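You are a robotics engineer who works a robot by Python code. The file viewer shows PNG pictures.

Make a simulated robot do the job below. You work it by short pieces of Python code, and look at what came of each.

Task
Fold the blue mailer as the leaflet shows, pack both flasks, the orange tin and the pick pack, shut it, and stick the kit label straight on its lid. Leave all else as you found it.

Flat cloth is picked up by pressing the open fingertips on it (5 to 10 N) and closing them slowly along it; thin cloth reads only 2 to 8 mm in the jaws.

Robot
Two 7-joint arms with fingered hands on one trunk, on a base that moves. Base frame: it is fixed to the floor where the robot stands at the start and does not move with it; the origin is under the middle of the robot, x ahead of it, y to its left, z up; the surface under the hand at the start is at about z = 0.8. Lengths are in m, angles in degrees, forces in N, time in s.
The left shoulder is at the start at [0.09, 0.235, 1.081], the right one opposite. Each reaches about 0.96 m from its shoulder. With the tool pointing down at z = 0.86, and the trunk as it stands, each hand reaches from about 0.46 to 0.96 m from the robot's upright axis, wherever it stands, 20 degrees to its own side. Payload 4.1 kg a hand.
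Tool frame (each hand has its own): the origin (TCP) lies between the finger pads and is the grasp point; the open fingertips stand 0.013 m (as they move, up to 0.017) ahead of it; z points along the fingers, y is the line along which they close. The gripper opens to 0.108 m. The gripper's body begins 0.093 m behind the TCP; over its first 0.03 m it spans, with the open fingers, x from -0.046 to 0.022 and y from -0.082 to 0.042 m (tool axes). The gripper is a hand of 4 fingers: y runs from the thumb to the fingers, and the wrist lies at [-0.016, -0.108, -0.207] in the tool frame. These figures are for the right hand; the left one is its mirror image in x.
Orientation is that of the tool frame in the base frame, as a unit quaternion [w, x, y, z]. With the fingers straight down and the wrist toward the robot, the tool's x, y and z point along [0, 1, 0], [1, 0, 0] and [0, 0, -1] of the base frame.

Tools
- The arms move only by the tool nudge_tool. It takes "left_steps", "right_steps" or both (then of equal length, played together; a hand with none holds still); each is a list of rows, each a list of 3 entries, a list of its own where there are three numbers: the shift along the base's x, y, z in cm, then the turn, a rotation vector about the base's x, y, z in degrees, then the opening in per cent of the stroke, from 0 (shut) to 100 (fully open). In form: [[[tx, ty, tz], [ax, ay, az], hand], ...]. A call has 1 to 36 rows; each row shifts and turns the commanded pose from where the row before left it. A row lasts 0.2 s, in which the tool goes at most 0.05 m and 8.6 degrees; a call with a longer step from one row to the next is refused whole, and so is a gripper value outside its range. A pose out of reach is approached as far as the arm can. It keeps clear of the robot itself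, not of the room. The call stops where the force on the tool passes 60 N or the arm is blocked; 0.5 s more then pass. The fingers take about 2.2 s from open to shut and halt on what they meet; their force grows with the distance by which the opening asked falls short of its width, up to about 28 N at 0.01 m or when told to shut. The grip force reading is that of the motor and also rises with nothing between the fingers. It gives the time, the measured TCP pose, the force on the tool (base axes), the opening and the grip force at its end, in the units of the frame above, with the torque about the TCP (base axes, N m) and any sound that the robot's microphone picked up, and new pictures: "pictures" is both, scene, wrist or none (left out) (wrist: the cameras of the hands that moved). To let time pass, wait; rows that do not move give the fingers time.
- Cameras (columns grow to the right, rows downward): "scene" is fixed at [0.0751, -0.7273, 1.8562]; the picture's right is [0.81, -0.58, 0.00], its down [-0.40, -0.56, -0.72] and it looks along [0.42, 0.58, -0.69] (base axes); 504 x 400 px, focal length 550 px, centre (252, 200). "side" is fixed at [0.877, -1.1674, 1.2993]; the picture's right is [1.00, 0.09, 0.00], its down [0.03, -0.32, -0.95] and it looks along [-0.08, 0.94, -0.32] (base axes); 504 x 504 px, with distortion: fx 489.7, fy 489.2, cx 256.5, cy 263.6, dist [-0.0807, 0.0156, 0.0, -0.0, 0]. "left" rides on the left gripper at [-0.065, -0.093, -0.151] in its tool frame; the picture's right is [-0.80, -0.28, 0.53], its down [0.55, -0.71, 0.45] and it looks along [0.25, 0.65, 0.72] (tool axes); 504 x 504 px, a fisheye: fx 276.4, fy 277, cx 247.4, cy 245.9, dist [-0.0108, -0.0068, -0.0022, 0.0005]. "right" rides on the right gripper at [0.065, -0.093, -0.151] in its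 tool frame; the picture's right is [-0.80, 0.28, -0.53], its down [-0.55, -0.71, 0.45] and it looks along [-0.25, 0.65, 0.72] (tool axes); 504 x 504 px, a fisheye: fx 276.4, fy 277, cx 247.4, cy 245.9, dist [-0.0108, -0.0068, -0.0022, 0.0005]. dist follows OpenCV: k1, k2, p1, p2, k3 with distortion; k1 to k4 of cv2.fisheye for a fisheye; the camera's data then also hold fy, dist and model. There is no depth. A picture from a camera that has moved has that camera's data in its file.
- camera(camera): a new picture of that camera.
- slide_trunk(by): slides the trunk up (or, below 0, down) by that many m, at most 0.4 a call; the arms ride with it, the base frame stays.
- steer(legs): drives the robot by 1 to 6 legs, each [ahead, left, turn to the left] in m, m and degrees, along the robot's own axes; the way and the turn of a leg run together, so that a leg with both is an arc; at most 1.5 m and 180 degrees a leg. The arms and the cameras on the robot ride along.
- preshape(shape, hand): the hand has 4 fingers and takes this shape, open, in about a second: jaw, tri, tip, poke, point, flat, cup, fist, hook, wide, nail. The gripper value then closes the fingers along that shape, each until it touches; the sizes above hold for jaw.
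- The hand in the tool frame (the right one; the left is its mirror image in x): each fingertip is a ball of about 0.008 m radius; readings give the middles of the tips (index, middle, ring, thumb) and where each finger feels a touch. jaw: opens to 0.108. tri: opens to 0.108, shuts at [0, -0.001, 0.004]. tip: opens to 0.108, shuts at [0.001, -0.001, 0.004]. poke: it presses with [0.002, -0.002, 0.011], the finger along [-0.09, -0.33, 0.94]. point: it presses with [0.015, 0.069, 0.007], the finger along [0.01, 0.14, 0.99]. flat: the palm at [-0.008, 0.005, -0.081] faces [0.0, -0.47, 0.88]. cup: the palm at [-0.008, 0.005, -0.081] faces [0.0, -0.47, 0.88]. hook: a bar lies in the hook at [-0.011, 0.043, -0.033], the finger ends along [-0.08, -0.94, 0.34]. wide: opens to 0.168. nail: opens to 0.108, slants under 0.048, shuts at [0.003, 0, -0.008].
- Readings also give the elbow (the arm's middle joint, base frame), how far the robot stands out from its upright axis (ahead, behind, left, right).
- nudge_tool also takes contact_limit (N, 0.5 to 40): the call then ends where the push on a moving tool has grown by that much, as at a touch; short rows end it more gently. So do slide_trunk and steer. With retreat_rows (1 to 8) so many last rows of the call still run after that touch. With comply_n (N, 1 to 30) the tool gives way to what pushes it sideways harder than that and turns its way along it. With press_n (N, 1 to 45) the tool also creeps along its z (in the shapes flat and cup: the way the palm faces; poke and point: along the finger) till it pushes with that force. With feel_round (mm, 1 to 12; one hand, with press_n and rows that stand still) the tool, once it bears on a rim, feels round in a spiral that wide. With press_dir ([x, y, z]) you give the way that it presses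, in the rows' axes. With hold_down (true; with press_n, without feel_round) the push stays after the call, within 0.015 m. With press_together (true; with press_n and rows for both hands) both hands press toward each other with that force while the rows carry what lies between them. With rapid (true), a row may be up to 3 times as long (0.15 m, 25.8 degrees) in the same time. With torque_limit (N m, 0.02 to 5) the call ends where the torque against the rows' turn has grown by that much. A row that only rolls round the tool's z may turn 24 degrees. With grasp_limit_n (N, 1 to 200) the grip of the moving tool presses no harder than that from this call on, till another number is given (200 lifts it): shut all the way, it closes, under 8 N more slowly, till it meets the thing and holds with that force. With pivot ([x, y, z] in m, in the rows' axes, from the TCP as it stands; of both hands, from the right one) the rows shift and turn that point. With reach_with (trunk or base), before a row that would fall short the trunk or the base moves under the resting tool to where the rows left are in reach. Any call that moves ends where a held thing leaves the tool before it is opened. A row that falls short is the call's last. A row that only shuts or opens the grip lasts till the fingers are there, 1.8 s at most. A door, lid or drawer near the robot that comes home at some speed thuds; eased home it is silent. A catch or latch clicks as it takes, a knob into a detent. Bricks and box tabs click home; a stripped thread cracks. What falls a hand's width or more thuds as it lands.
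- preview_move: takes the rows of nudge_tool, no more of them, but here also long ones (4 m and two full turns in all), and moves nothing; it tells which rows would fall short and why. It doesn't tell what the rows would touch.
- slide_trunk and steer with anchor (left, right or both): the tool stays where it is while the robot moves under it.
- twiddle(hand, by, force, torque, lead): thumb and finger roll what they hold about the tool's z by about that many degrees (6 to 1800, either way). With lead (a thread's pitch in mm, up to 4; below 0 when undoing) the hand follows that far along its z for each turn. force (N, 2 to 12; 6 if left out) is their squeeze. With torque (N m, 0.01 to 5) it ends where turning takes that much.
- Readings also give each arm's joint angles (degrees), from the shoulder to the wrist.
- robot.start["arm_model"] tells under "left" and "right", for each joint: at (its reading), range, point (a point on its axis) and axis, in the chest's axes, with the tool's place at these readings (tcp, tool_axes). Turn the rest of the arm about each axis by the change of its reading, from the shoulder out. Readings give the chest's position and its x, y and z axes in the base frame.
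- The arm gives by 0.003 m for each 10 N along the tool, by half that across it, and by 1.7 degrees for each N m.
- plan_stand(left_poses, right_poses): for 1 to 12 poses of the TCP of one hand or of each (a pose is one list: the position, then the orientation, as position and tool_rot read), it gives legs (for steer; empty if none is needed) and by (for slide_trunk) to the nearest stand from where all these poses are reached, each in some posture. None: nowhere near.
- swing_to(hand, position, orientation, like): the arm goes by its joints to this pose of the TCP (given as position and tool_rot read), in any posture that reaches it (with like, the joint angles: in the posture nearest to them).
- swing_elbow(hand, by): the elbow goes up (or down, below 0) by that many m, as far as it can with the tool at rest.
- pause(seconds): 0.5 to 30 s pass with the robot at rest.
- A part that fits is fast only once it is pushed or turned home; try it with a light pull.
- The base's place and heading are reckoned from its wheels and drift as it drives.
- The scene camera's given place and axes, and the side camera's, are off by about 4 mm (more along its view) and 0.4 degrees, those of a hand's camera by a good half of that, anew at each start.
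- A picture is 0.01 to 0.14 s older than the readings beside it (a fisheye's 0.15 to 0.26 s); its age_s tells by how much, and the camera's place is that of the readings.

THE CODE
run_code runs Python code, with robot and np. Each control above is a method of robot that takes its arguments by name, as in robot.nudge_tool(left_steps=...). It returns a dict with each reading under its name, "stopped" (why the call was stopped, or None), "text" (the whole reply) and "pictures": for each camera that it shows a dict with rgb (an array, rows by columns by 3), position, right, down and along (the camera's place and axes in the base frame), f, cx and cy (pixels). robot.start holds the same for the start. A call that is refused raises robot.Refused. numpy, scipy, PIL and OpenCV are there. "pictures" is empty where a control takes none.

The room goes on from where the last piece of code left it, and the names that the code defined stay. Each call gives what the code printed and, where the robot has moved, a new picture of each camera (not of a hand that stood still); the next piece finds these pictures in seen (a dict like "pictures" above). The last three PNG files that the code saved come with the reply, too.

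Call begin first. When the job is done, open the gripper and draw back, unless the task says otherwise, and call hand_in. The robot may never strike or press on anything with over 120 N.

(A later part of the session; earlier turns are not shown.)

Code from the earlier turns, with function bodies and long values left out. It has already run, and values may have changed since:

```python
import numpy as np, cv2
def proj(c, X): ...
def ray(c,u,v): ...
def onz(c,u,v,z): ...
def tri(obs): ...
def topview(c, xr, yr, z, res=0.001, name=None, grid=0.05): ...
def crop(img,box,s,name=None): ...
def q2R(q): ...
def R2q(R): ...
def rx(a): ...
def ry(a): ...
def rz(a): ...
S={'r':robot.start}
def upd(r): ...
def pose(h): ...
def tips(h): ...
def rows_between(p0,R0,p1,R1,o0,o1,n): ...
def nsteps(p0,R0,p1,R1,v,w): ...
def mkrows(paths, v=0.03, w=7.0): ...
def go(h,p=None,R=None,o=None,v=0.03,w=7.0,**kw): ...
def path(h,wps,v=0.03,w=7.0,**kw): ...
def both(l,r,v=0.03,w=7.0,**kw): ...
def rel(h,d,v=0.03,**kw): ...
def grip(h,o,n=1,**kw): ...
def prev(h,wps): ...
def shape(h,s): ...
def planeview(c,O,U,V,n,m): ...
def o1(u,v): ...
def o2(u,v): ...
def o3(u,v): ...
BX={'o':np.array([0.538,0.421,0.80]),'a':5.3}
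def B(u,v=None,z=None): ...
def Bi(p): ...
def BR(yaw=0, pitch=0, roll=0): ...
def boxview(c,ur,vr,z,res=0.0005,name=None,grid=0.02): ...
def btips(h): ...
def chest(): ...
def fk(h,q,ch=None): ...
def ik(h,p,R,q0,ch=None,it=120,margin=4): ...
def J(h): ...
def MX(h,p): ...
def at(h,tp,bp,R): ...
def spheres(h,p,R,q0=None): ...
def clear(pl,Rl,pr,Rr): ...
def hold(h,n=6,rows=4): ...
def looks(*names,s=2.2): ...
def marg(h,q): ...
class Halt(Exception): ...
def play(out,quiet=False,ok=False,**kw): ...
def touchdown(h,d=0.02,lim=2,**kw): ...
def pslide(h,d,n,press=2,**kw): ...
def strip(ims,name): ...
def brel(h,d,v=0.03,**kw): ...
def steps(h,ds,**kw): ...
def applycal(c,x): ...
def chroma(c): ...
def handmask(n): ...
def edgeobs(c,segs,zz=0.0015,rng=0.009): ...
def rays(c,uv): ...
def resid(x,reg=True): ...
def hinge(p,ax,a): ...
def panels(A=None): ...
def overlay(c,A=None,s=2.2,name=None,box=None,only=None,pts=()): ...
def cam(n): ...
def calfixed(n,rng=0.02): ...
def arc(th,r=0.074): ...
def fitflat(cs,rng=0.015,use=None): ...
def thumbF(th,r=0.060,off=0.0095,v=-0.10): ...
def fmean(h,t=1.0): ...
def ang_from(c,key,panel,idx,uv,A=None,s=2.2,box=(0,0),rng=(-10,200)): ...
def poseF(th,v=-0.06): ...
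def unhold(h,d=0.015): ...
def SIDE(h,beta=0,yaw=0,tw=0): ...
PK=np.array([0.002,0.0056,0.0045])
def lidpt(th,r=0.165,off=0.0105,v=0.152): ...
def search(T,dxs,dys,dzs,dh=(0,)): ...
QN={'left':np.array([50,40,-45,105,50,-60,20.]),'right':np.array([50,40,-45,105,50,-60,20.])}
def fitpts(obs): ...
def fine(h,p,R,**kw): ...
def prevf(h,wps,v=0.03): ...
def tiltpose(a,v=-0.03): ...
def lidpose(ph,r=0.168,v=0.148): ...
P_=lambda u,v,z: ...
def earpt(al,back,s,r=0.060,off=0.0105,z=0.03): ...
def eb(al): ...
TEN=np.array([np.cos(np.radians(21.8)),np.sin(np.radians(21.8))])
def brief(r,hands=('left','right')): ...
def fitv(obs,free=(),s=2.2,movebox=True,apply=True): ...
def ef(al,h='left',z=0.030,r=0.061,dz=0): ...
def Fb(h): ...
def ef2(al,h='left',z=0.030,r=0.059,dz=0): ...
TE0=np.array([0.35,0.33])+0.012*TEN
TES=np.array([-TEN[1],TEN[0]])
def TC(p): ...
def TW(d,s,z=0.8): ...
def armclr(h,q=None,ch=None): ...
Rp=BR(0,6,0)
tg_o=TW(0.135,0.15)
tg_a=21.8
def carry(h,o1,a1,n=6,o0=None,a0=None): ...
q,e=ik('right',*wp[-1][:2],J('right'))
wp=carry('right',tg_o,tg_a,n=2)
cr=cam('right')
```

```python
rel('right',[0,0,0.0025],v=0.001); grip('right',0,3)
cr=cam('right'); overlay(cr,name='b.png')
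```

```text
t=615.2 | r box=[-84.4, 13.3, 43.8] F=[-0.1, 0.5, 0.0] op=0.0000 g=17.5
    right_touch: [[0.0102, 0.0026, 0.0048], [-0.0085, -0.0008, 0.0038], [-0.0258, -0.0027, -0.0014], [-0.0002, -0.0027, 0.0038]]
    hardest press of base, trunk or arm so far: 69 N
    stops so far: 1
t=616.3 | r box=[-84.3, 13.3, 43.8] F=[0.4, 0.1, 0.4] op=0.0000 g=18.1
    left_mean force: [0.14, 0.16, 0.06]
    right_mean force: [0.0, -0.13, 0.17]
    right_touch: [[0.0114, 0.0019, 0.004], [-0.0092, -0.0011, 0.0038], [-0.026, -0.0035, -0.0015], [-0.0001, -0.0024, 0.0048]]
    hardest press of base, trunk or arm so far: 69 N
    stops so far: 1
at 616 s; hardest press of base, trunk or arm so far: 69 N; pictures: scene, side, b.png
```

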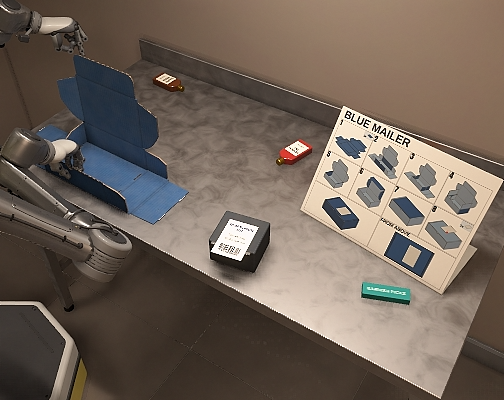

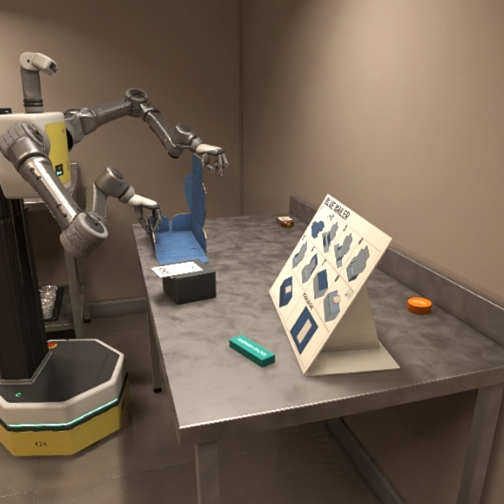

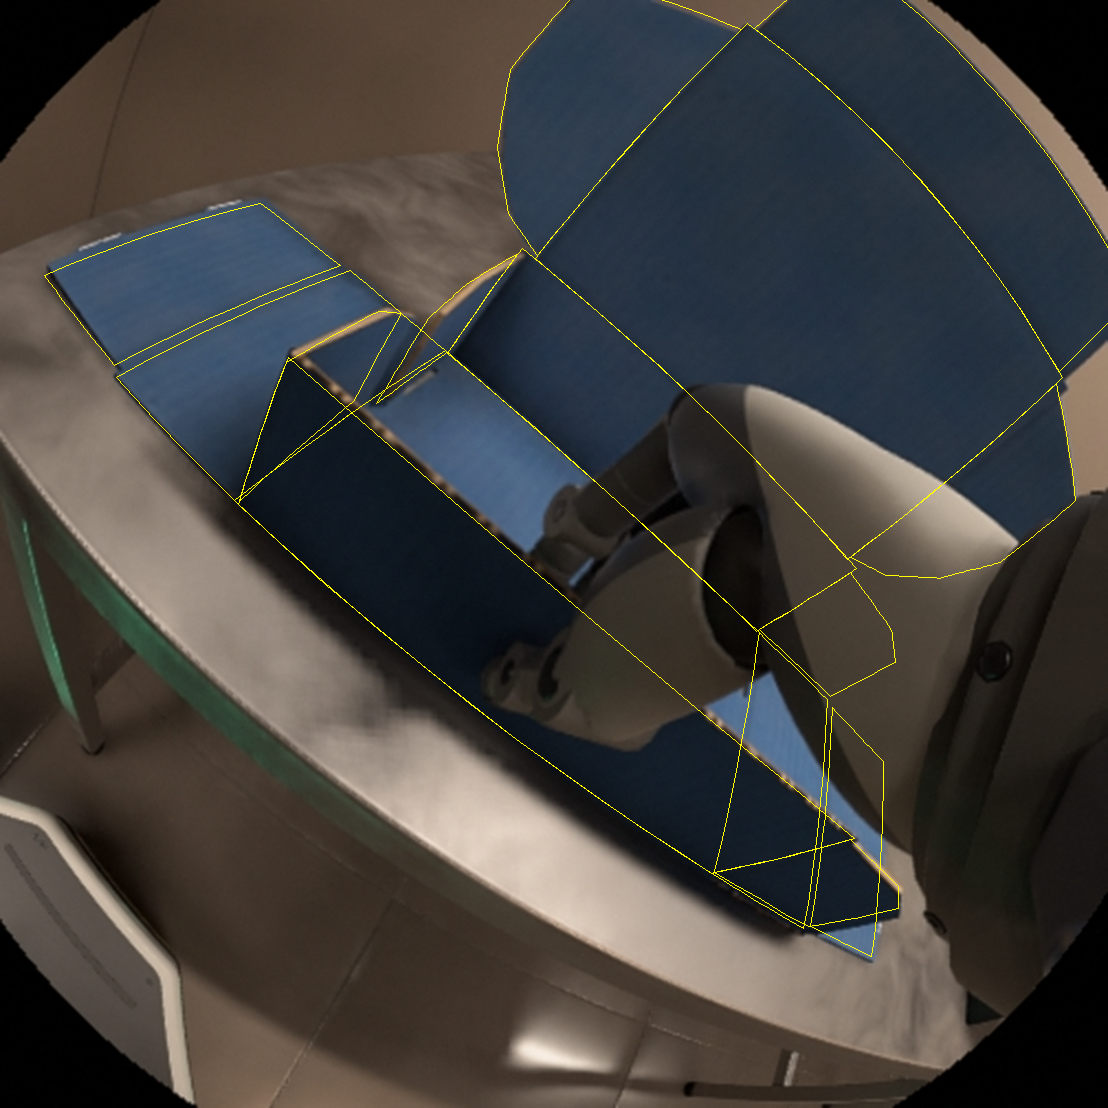

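```python
grip('right',50,2,quiet=True)
p,R=pose('right')
path('right',[(p+[0,0,0.06],None,None),(B(-0.075,-0.08,0.15),BR(5,18,0),None)],v=0.02,quiet=True)
path('left',[(B(0.12,0.30,0.20),BR(-30,20,0),None),(B(-0.07,0.28,0.17),BR(-20,22,0),None)],v=0.03,quiet=True)
for h in ('left','right'): print(h,TC(S['r'][h+'_elbow']),S['r'][h+'_elbow'][2],TC(pose(h)[0]),armclr(h),J(h))
```

```text
t=619.8 | r box=[-82.3, 0.9, 110.0] F=[-0.1, -0.1, 0.2] op=0.0527 g=0.0
    right hand out of reach, approached as far as the arm can: row 4 (row 4: the arm would meet the robot's body; short by 0.003 m and 0.0 degrees)
    hardest press of base, trunk or arm so far: 69 N
    stops so far: 1
Traceback (most recent call last):
  File "code96", line 3, in <module>
    path('right',[(p+[0,0,0.06],None,None),(B(-0.075,-0.08,0.15),BR(5,18,0),None)],v=0.02,quiet=True)
    ~~~~^^^^^^^^^^^^^^^^^^^^^^^^^^^^^^^^^^^^^^^^^^^^^^^^^^^^^^^^^^^^^^^^^^^^^^^^^^^^^^^^^^^^^^^^^^^^^
Halt: halt
at 620 s; hardest press of base, trunk or arm so far: 69 N; pictures: scene, right, side
```

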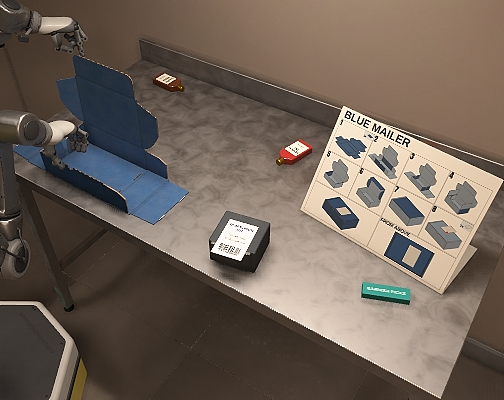

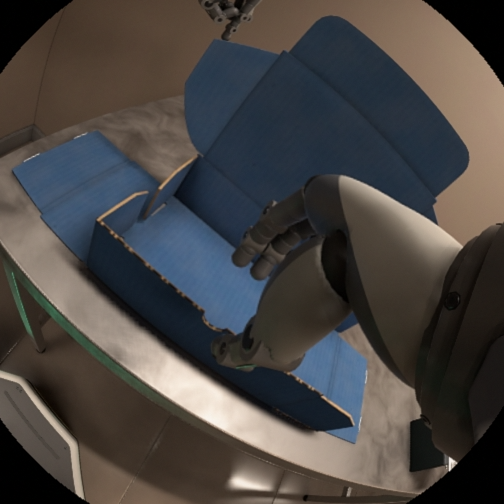

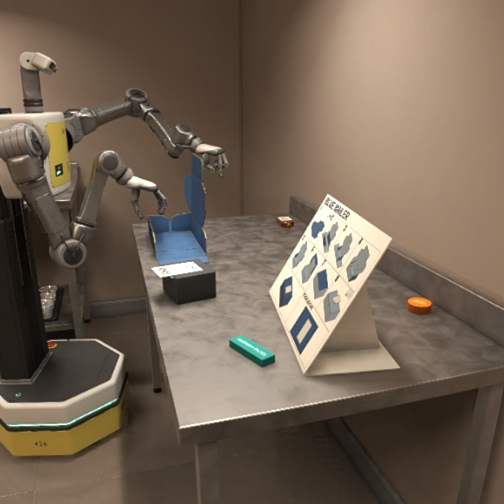

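```python
path('left',[(B(0.12,0.30,0.20),BR(-30,20,0),None),(B(-0.05,0.29,0.15),BR(-25,15,0),None)],v=0.03,quiet=True,ok=True)
r=upd(robot.slide_trunk(by=0.04)); brief(r)
for h in ('left','right'): print(h,TC(S['r'][h+'_elbow']),S['r'][h+'_elbow'][2],TC(pose(h)[0]),armclr(h),J(h))
print(S['r']['chest position'])
```

```text
t=622.9 | l box=[52.4, 297.3, 178.5] F=[-0.0, 0.4, 0.9] op=0.0000 g=0.0
    left hand out of reach, approached as far as the arm can: row 8 (row 8: joint 3, 4 at its end (1 is at the shoulder); short by 0.02 m and 1.0 degrees)
    hardest press of base, trunk or arm so far: 69 N
    stops so far: 1
t=623.9 | l box=[52.0, 297.9, 218.7] F=[1.2, -0.6, 0.7] op=0.0000 g=0.1 | r box=[-81.4, 0.3, 150.1] F=[0.2, -0.6, 0.2] op=0.0527 g=0.1
    hardest press of base, trunk or arm so far: 69 N
    stops so far: 1
left [-0.02054345  0.81419957] 1.3677 [0.18698011 0.44793919] 0.33930024719905394 [ 111.3   89.1 -146.9  144.2  -11.4  -43.8  117.3]
right [-0.23847671  0.10857049] 0.8449 [0.05360247 0.15028485] 0.17675246112551748 [  11.5   -7.1  -33.2  144.2  -11.6 -113.     7.2]
[-0.0902, 0.4907, 1.21]
at 624 s; hardest press of base, trunk or arm so far: 69 N; pictures: scene, right, left, side
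```

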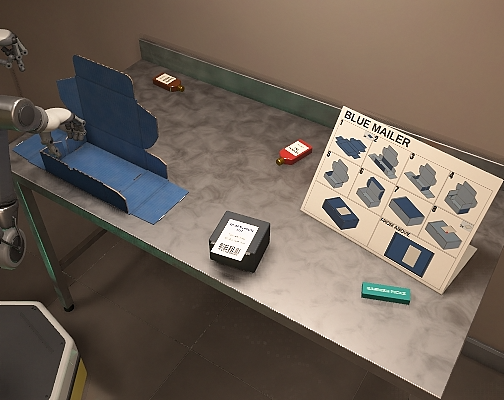

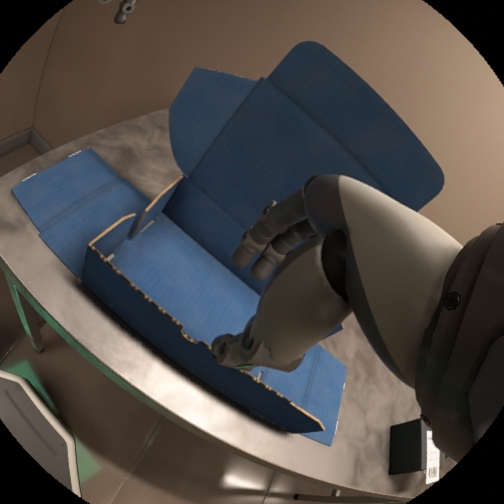

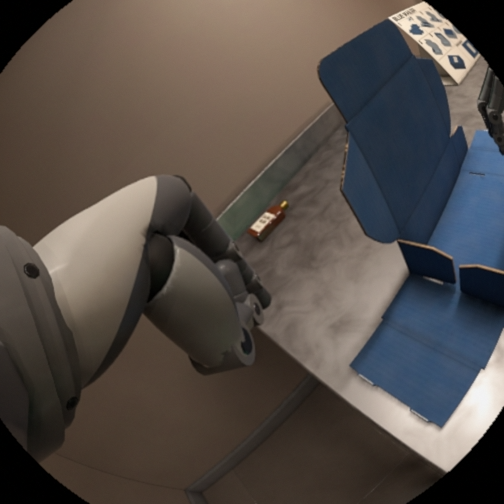

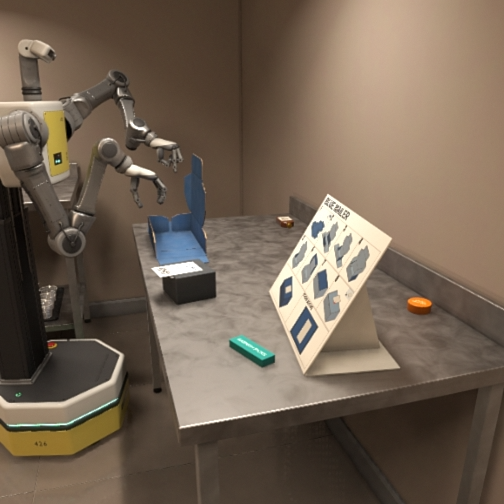

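```python
r=upd(robot.steer(legs=[[-0.11,-0.06,0],[-0.037,-0.18,0],[0,0,12.5]])); brief(r)
print(r['robot x, y, heading'],TC(r['robot x, y, heading']))
for h in ('left','right'): print(h,TC(S['r'][h+'_elbow']),S['r'][h+'_elbow'][2],TC(pose(h)[0]),armclr(h),J(h))
print(QN)
```

```text
t=627.5 | l box=[-184.1, 209.5, 218.4] F=[-0.2, -0.3, 0.1] op=0.0000 g=0.0 | r box=[-253.0, -110.7, 150.7] F=[0.1, 0.4, -0.1] op=0.0527 g=0.1
    hardest press of base, trunk or arm so far: 69 N
    stops so far: 1
[-0.201, 0.2273, 21.4] [-0.56173517  0.10926818]
left [-0.32875713  0.67425198] 1.3696 [-0.04905506  0.35946812] 0.32958321918019035 [ 111.4   89.2 -146.9  144.3  -11.4  -43.9  117.3]
right [-0.39467945 -0.06115889] 0.8458 [-0.11799587  0.03927196] 0.3172474444681684 [  11.5   -7.1  -33.3  144.2  -11.6 -113.1    7.2]
{'left': array([ 50.,  40., -45., 105.,  50., -60.,  20.]), 'right': array([ 50.,  40., -45., 105.,  50., -60.,  20.])}
at 628 s; hardest press of base, trunk or arm so far: 69 N; pictures: scene, right, left, side
```

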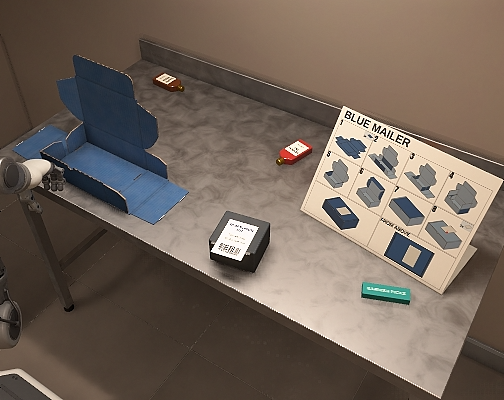

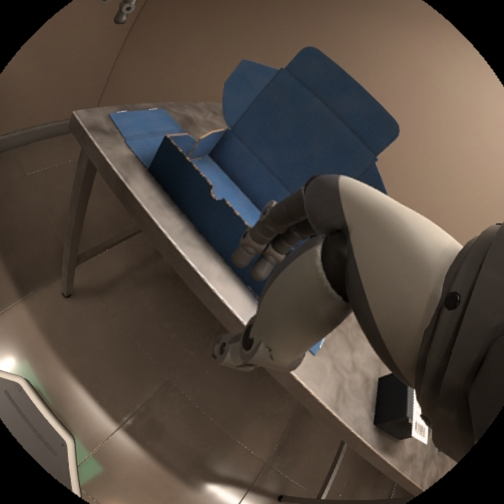

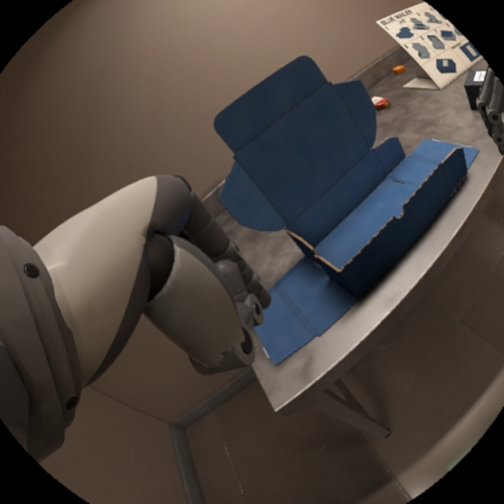

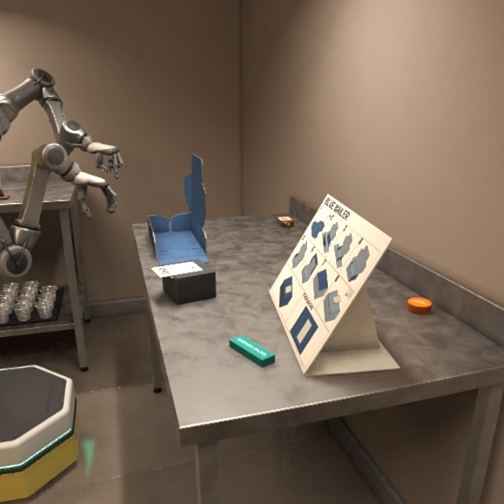

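```python
go('right',B(-0.11,-0.20,0.15),BR(15,20,0),v=0.03,quiet=True)
go('left',B(-0.10,0.12,0.17),BR(-10,10,0),v=0.03,quiet=True)
for h in ('left','right'):
    dz=1.03-S['r'][h+'_elbow'][2]
    if abs(dz)>0.03: upd(robot.swing_elbow(hand=h,by=float(dz)))
    print(h,TC(S['r'][h+'_elbow']),S['r'][h+'_elbow'][2],armclr(h),J(h))
shape('left','jaw'); shape('right','poke'); grip('right',0,1,quiet=True)
cl=cam('left'); cr=cam('right'); overlay(cl,name='a.png'); overlay(cr,name='b.png')
```

```text
left [-0.24541507  0.59342085] 1.0319 0.10239785339966931 [ 38.1  49.2 -45.7 133.3  23.3 -86.3  62.8]
right [-0.28538942 -0.3994374 ] 1.028 0.2838684464735729 [ 34.1  52.9 -53.5 133.7   8.  -71.1  66. ]
at 639 s; hardest press of base, trunk or arm so far: 69 N; pictures: scene, right, left, side, a.png, b.png
```

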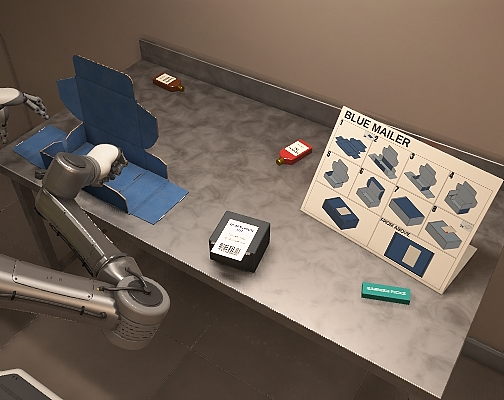

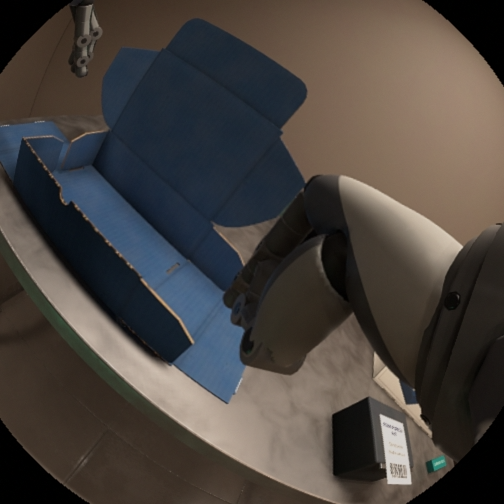

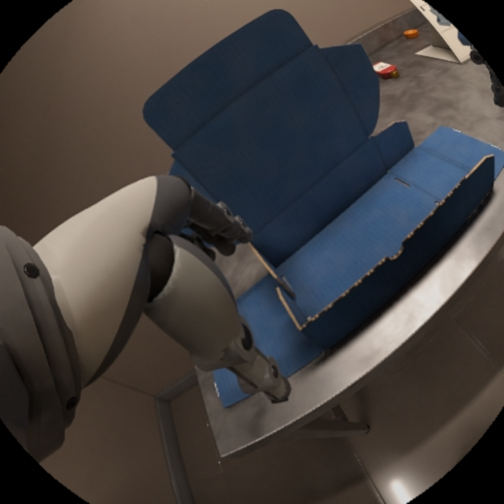

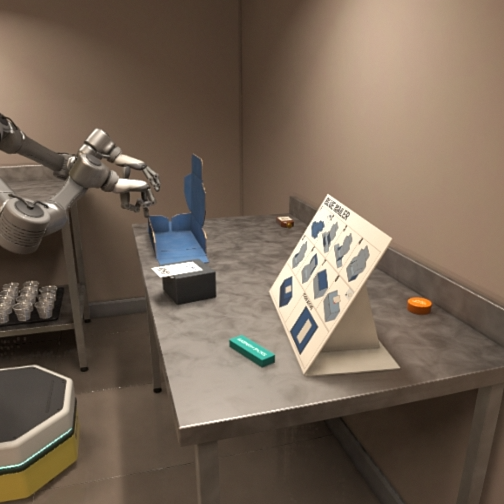

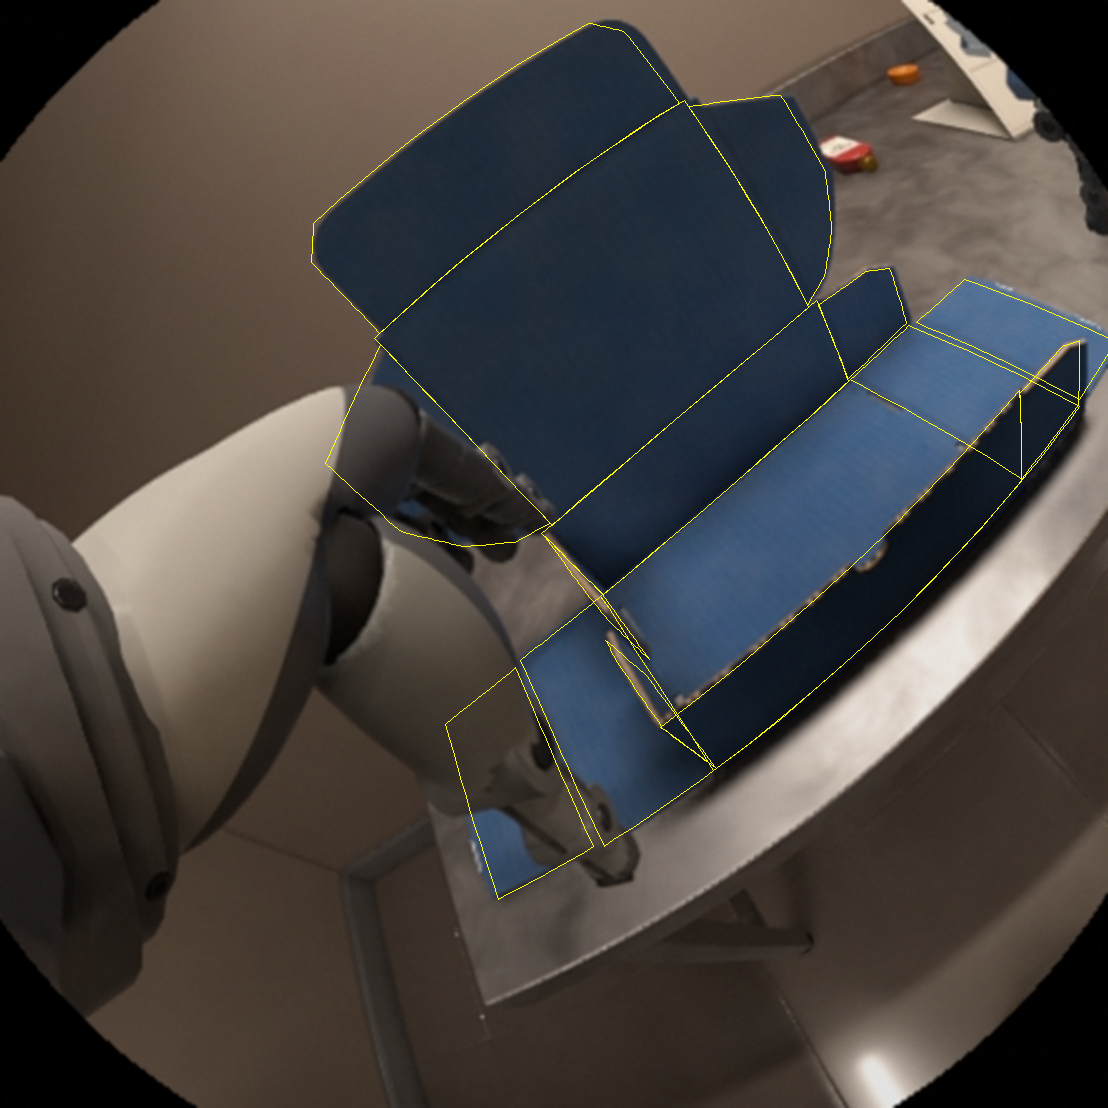

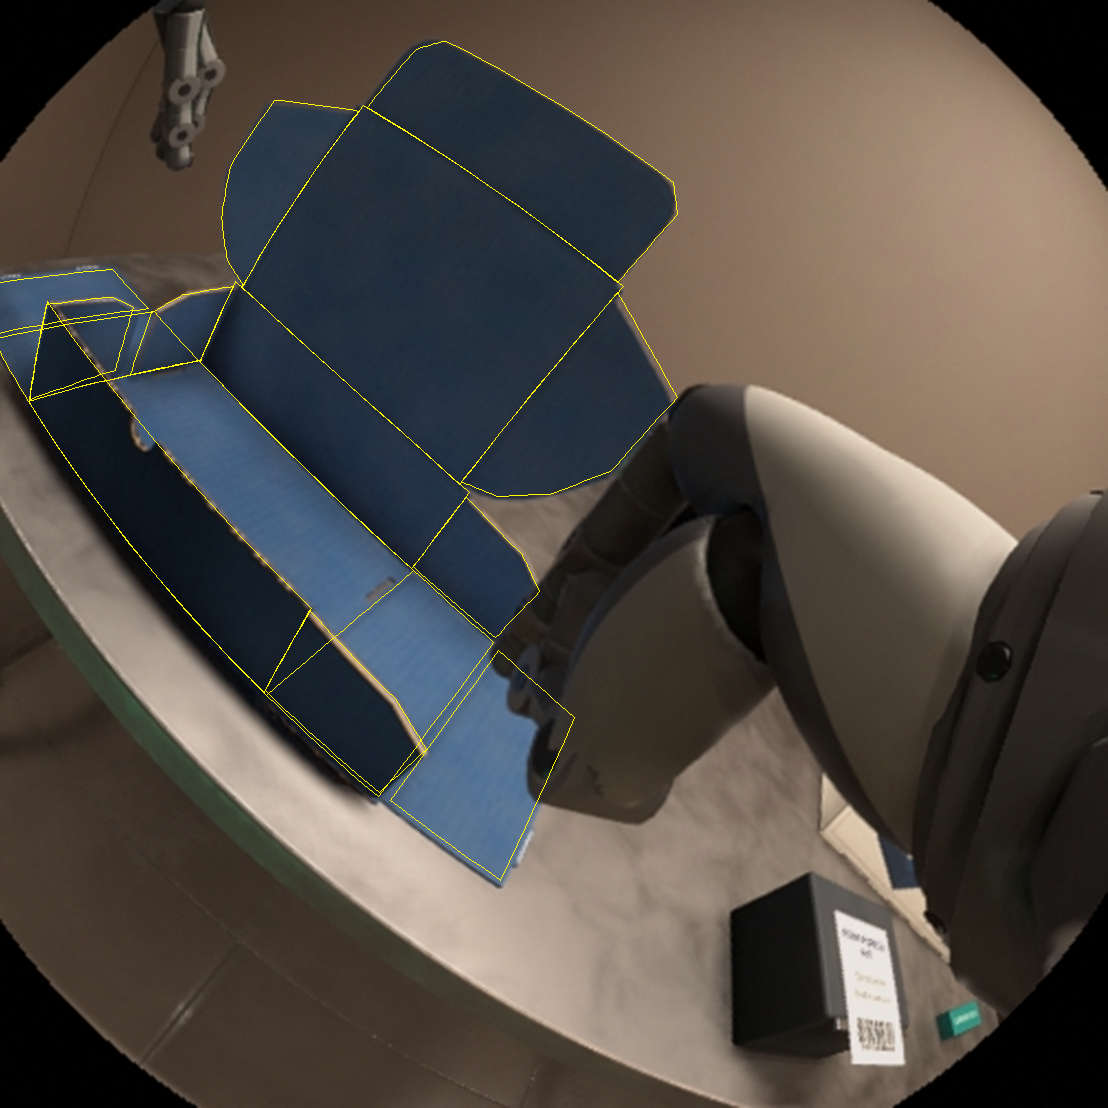

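```python
fitv([(cr,501,887,'IR',1),(cl,499,899,'IL',1),(cl,968,277,'IR',2),(cl,820,301,'Bk',2),(cr,237,284,'Bk',1),(cr,50,303,'F',1),(cr,308,609,'F',2),(cl,695,99,'lid',2),(cr,620,287,'lid',2),(cr,378,803,'SR',1)],free=('F','Bk','lid'))
print(TC(BX['o']))
R=BR(0,0,0)
go('right',B(-0.11,-0.24,0.13),BR(15,24,0),v=0.03,quiet=True)
path('left',[(B(-0.09,-0.013,0.11),R,100),(B(-0.09,-0.013,0.03),R,100)],v=0.015,quiet=True)
fine('left',B(-0.095,-0.013,0.022),R,v=0.004,quiet=True)
go('left',B(-0.1105,-0.013,0.021),R,v=0.003); print(btips('left'))
touchdown('left',0.012,3,quiet=True); hold('left',24,rows=6); print(btips('left'))
pl,Rl=pose('left')
for al in (-18,30,90,120):
    p,R,_=ef(al,'right'); clear(pl,Rl,p,R)
cr=cam('right'); overlay(cr,name='b.png')
```

```text
res [[-2, -1], [0, 0], [1, 3], [0, -1], [0, -1], [-2, -1], [3, 1], [0, -2], [3, -1], [-2, -1]]
move [-1.4 -1.7 -0.4] {'F': np.float64(89.4), 'Bk': np.float64(88.9), 'lid': np.float64(-1.9)}
{'o': array([0.4294268, 0.5221555, 0.8      ]), 'a': np.float64(21.429385877032832)}
[0.13310703 0.1489171 ]
t=646.6 | l box=[-109.5, -14.0, 21.3] F=[-0.1, 0.5, 0.1] op=0.1052 g=0.1
    hardest press of base, trunk or arm so far: 69 N
    stops so far: 1
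[[ -48.9  -22.5   17.7]
 [ -48.2   -3.9   16.6]
 [ -47.6   14.1   21.5]
 [-171.9   -5.9   19.2]]
t=648.4 | l box=[-109.1, -13.2, 16.6] F=[0.4, 0.3, 1.5] op=0.1052 g=0.1
    left_touch: [-, [0.0127, 0.0652, 0.0127], -, -]
    hardest press of base, trunk or arm so far: 69 N
    stops so far: 1
    stopped in row 6 (left hand): the force on the tool changed by as much as was asked
t=649.8 | l box=[-108.8, -14.0, 11.9] F=[-4.5, 0.7, 23.7] op=0.1033 g=0.0
    left_mean force: [-2.57, -0.64, 15.98]
    left_still pressing with: 24
    left_touch: [[-0.011, 0.029, -0.0644], [0.0097, 0.063, 0.0115], -, -]
    right_mean force: [-0.02, 0.12, 0.02]
    hardest press of base, trunk or arm so far: 69 N
    stops so far: 1
[[ -48.1  -22.4   11. ]
 [ -47.8   -4.    11.6]
 [ -46.9   14.2   14.9]
 [-169.1   -6.8    7.2]]
gap 0.042 (np.int64(4), np.int64(4)) ik err 0.0000 0.0000 [ 39.  26. -64. 110.   8. -89.  76.] [ 19.  40. -56. 118. -20. -61.  70.]
gap 0.054 (np.int64(4), np.int64(4)) ik err 0.0000 0.0000 [ 39.  26. -64. 110.   8. -89.  76.] [ 25.  45. -55. 111.  -7. -42.  63.]
gap 0.080 (np.int64(4), np.int64(4)) ik err 0.0000 0.0000 [ 39.  26. -64. 110.   8. -89.  76.] [ 43.  49. -70.  98.  19. -14.  45.]
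gap 0.069 (np.int64(6), np.int64(6)) ik err 0.0000 0.0000 [ 39.  26. -64. 110.   8. -89.  76.] [ 56.  49. -86.  94.  32.  -0.  37.]
at 650 s; hardest press of base, trunk or arm so far: 69 N; pictures: scene, right, left, side, b.png
```

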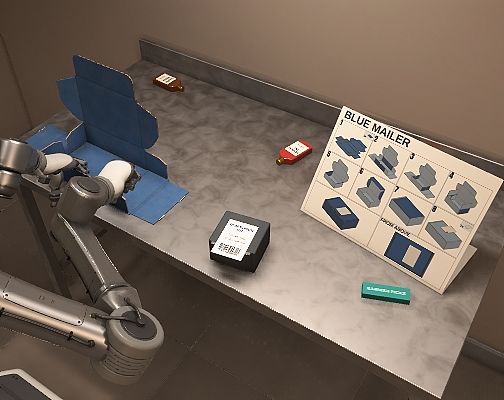

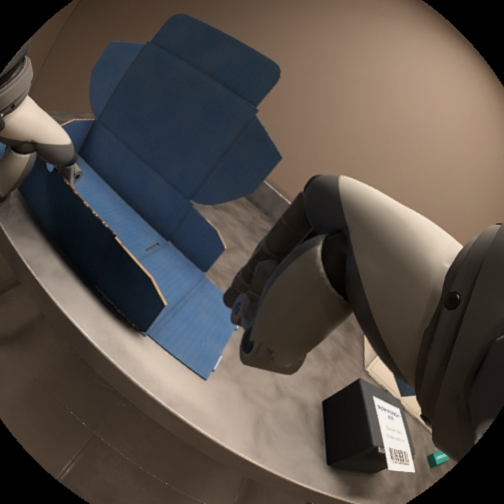

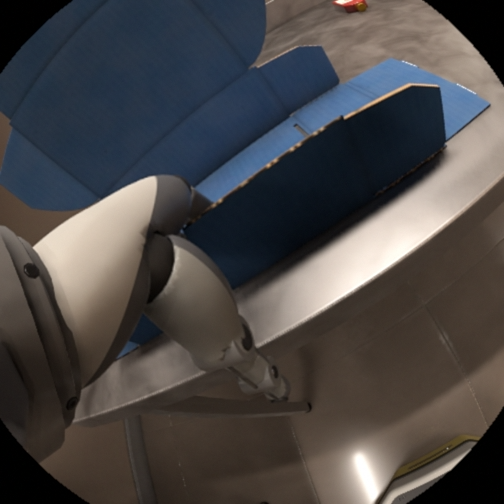

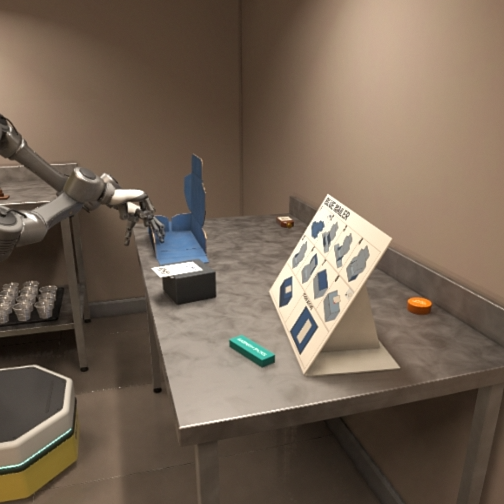

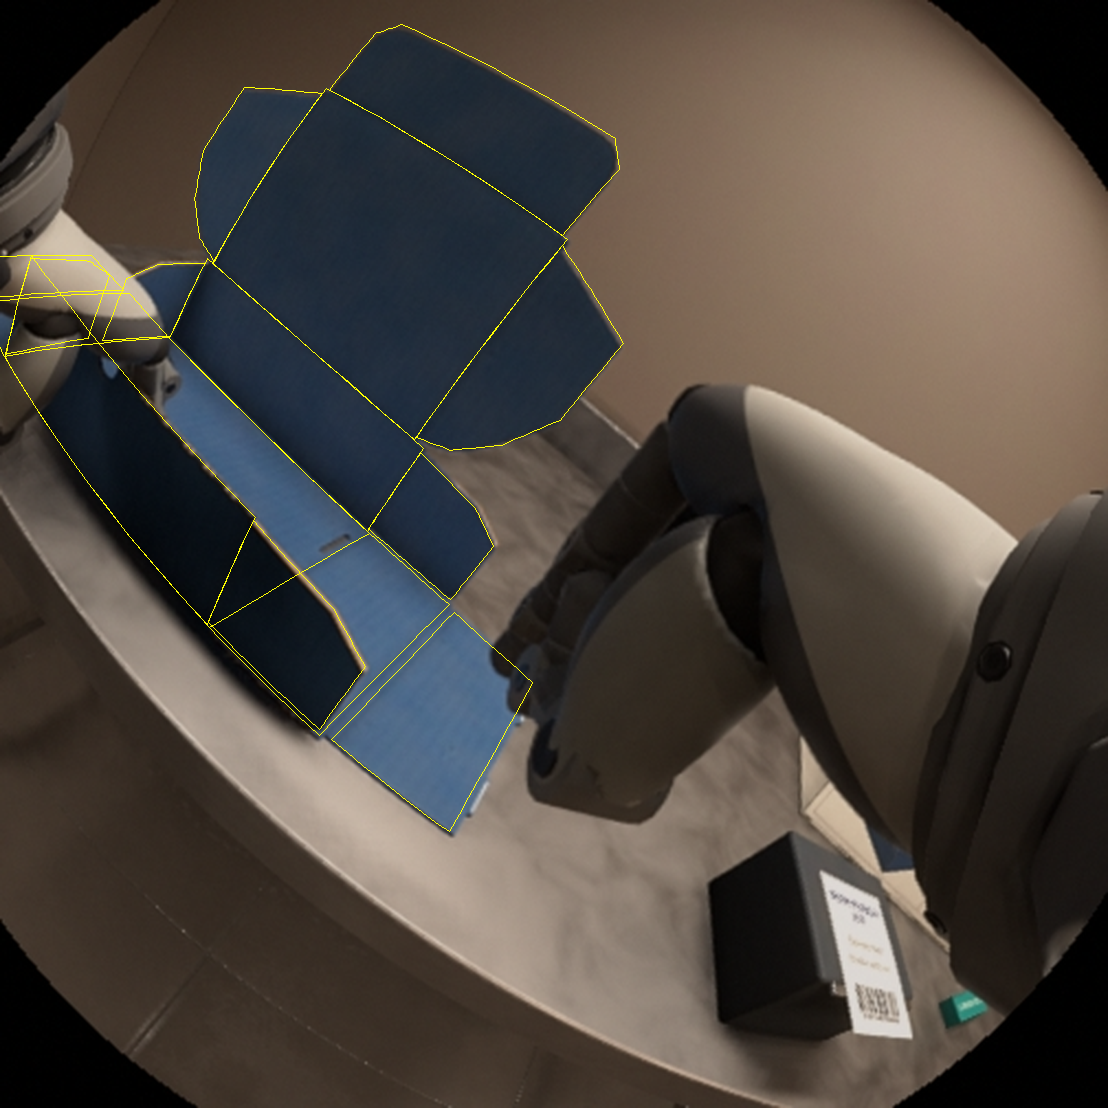

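```python
RE_R=SIDE('right',38,0)
def ebr(al,dz=0,dv=0): return (at('right',PK,earpt(al,1,-1,r=0.063-0.005*min(1,max(al,0)/60),z=0.027+dz)+[0,dv,0],RE_R),RE_R,None)
for al in (-20,30,90,124):
    p,R,_=ebr(al); clear(pl,Rl,p,R); q,e=ik('right',p,R,J('right')); print(al,round(armclr('right',q),3),np.round(Bi(fk('right',q)[2][[3,5]]),3).tolist())
prevf('right',[ebr(-18,0.10,-0.07),ebr(-18,0.0,-0.05),ebr(-18)]+[ebr(a) for a in (20,60,90,124)],v=0.04)
```

```text
gap 0.224 (np.int64(6), np.int64(7)) ik err 0.0000 0.0001 [ 39.  26. -64. 110.   8. -89.  76.] [ 53.  39. -59.  65. 100. -22.  27.]
-20 0.088 [[-0.311, -0.455, 0.254], [-0.001, -0.356, 0.143]]
gap 0.191 (np.int64(6), np.int64(7)) ik err 0.0000 0.0001 [ 39.  26. -64. 110.   8. -89.  76.] [ 47.  46. -63.  82.  78. -16.  52.]
30 0.088 [[-0.347, -0.502, 0.248], [-0.054, -0.358, 0.143]]
gap 0.133 (np.int64(6), np.int64(7)) ik err 0.0000 0.0002 [ 39.  26. -64. 110.   8. -89.  76.] [ 38.  41. -53.  90.  53. -23.  68.]
90 0.088 [[-0.379, -0.489, 0.194], [-0.09, -0.311, 0.143]]
gap 0.110 (np.int64(6), np.int64(7)) ik err 0.0000 0.0001 [ 39.  26. -64. 110.   8. -89.  76.] [ 38.  36. -52.  88.  48. -26.  70.]
124 0.088 [[-0.372, -0.463, 0.179], [-0.086, -0.277, 0.143]]
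19 every row is in reach
at 650 s; hardest press of base, trunk or arm so far: 69 N; pictures: scene, side
```

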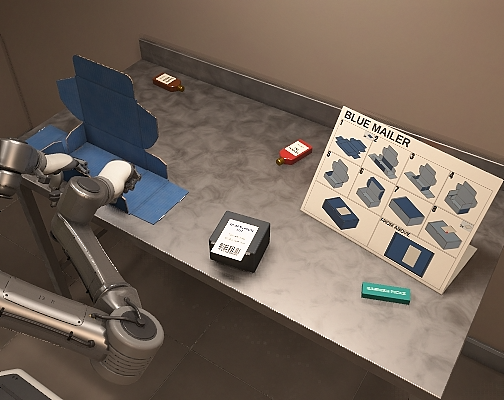

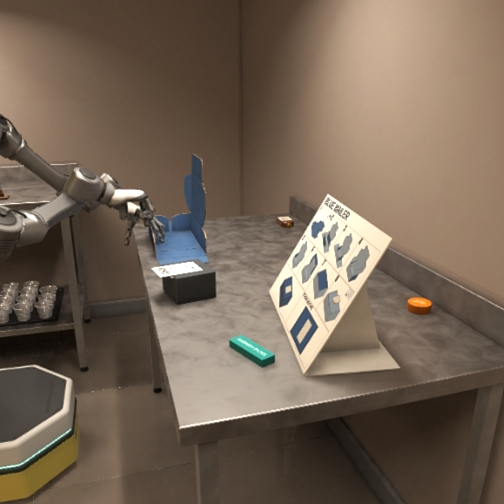

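```python
for uv,z in [((718,1020),0.8),((710,883),0.8),((792,832),0.88),((820,980),0.88),((853,1032),0.88),((821,870),0.88)]: print(np.round(Bi(onz(cr,uv[0]/2.2,uv[1]/2.2,z))*1000))
path('right',[ebr(-18,0.12,-0.06)],v=0.03,quiet=True); print(armclr('right'),J('right'))
path('right',[ebr(-18,0.04,-0.035),ebr(-18,0.0,-0.025),ebr(-18)],v=0.012); print(btips('right'),armclr('right'))
cr=cam('right'); cl=cam('left'); overlay(cl,name='a.png',only=['eBR','Bk','wR']); overlay(cr,name='b.png',only=['eBR','Bk','wR','base'])
```

```text
[ -88. -476.    0.]
[  17. -458.    0.]
[   1. -445.   80.]
[-100. -462.   80.]
[-123. -493.   80.]
[ -14. -473.   80.]
0.21295512389896792 [ 51.5  48.9 -45.8  78.7  90.8 -34.9  38.9]
t=655.5 | r box=[106.1, -189.8, 26.2] F=[0.2, -3.4, -1.7] op=0.0001 g=0.0
    left_still pressing with: 24
    left_touch: [[-0.0109, 0.0278, -0.0627], [0.01, 0.0645, 0.0117], -, -]
    right_touch: [-, -, -, [0.0081, -0.0228, -0.0218]]
    hardest press of base, trunk or arm so far: 69 N
    stops so far: 1
[[ 106.1 -185.1   26.8]
 [ 102.2 -236.9   50.1]
 [  97.3 -253.8   42.2]
 [ 102.6 -220.5   57.6]] 0.08828934164384789
at 655 s; hardest press of base, trunk or arm so far: 69 N; pictures: scene, right, side, a.png, b.png
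```

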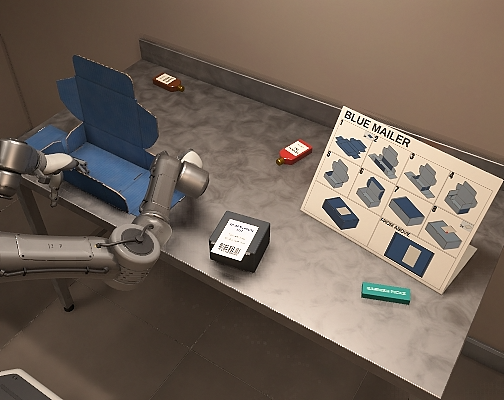

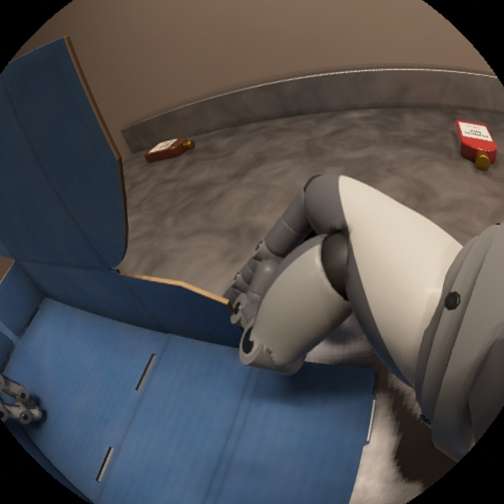

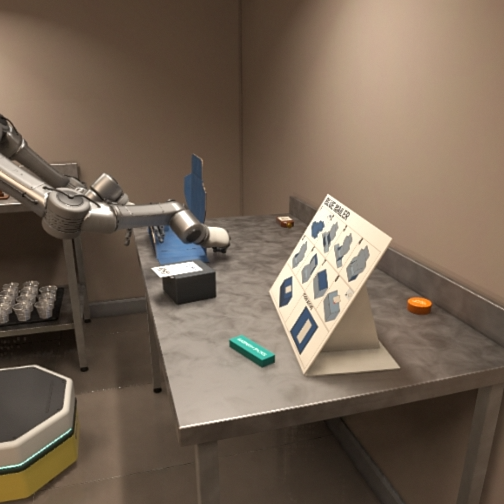

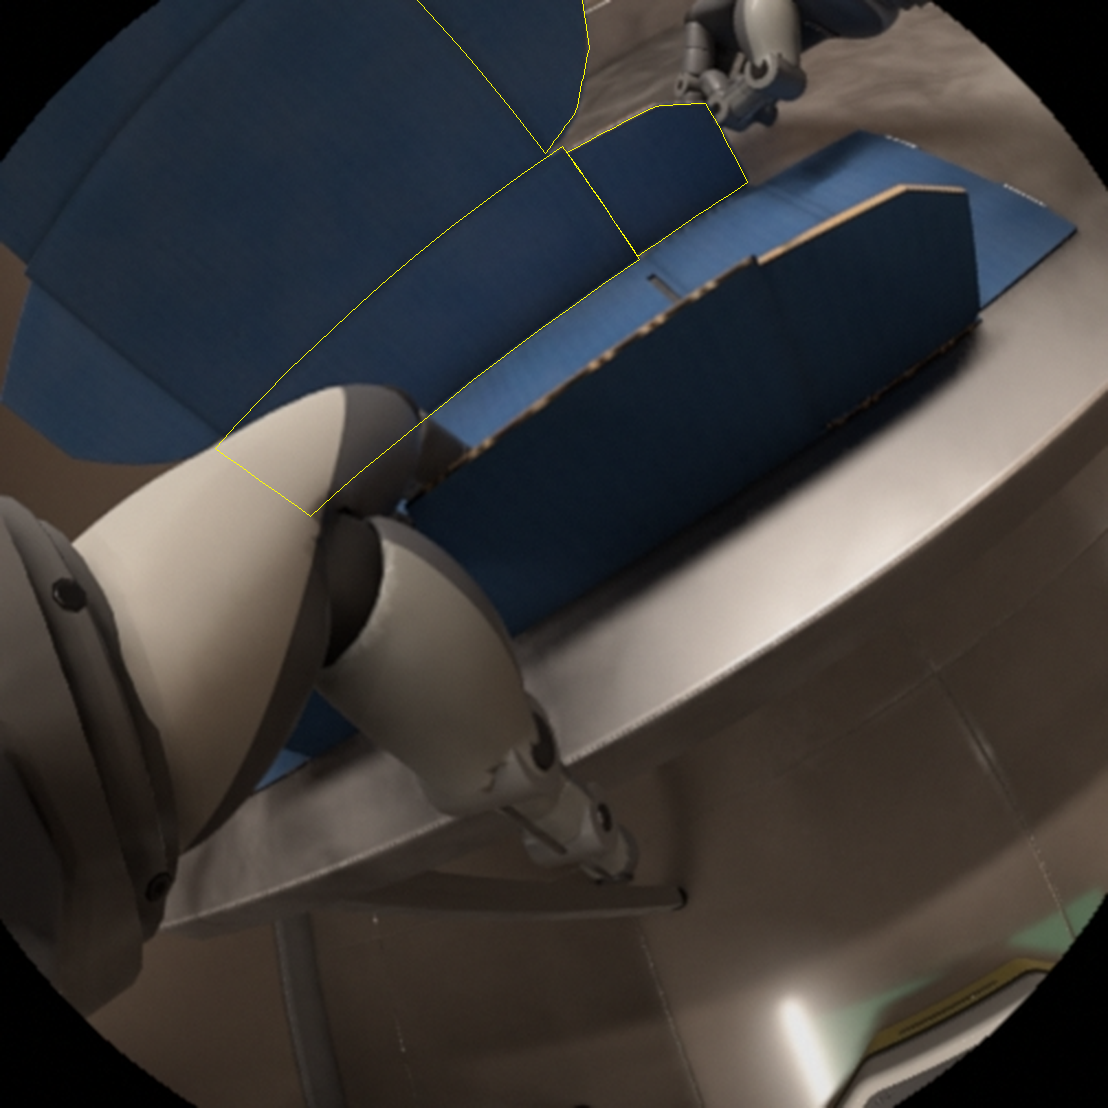

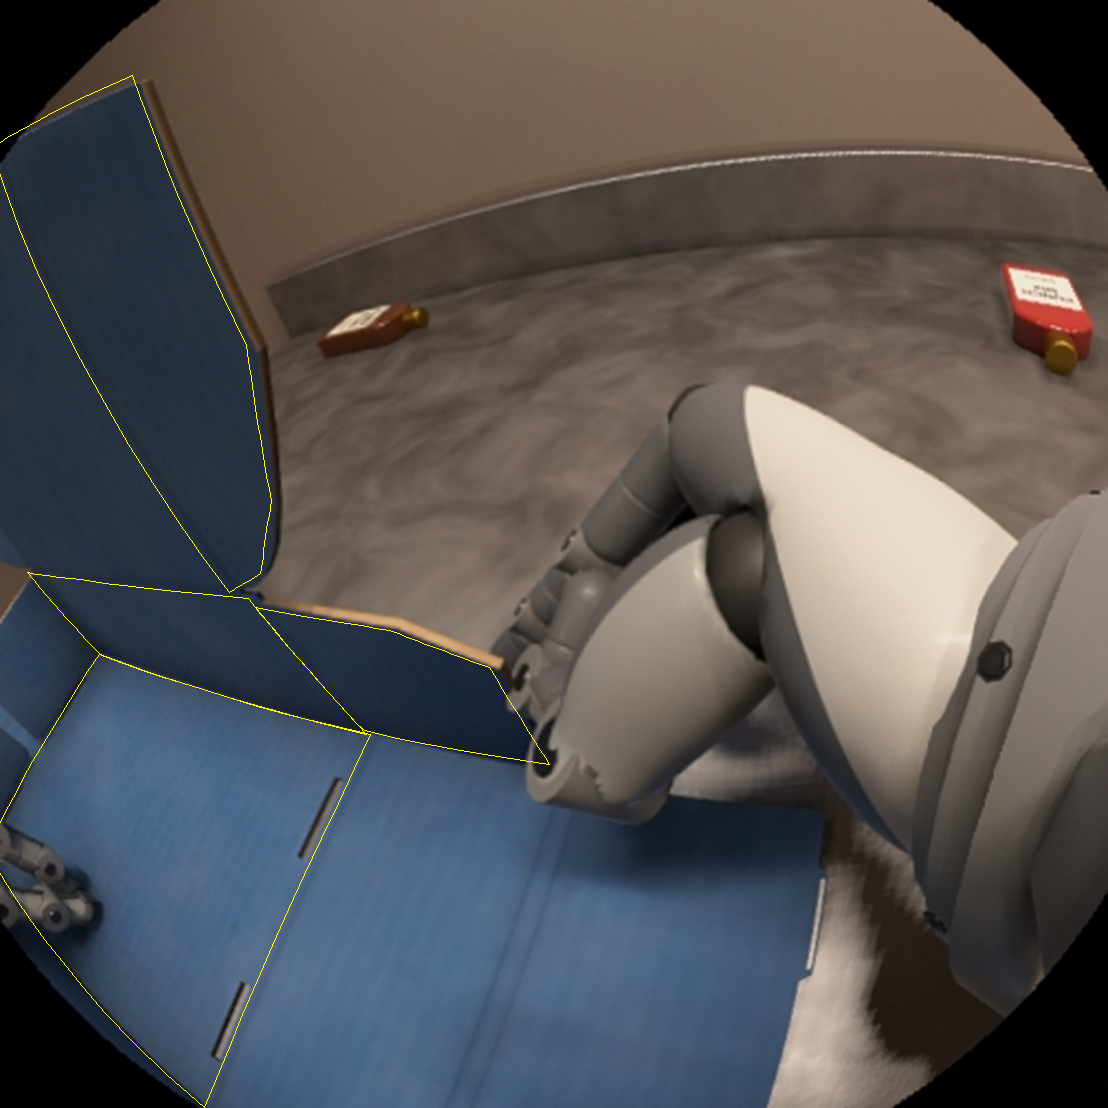

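```python
def ebr(al,dz=0,dv=0): return (at('right',PK,earpt(al,1,-1,r=0.068-0.006*min(1,max(al,0)/60),z=0.026+dz)+[0,dv,0],RE_R),RE_R,None)
brel('right',[0,-0.005,0],v=0.003,quiet=True)
def tch(h):
    r=S['r']; return r.get(h+'_touch') if (h+'_touch') in r['text'] else None
for al in (-6,4,14,26,40,54):
    go('right',*ebr(al)[:2],v=0.005,quiet=True); print(al,btips('right')[0],np.round(Fb('right'),1),tch('right'))
    if np.linalg.norm(Fb('right'))>4: break
cr=cam('right'); overlay(cr,dict(eBR=al),name='b.png',only=['eBR','Bk','wR','base'])
```

```text
-6 [  93.1 -188.1   26.8] [-0.4 -0.3 -0.4] None
4 [  82.1 -193.7   27.3] [0.4 0.4 0.3] [[0.0027, -0.0062, 0.0041], None, None, None]
14 [  70.7 -191.3   27.5] [ 1.2 -0.3 -1. ] [[0.0034, -0.007, 0.005], None, None, None]
26 [  59.4 -188.1   26.3] [ 0.5 -0.4 -0.1] [[0.0039, -0.0038, 0.0059], None, None, None]
40 [  41.6 -177.6   25.1] [ 1.5  0.4 -0.1] [[0.0054, -0.0039, 0.0075], None, None, None]
54 [  31.1 -169.7   29.5] [ 1.1 -0.8 -0.5] [[0.0053, -0.0051, 0.0069], None, None, None]
at 664 s; hardest press of base, trunk or arm so far: 69 N; pictures: scene, right, side, b.png
```

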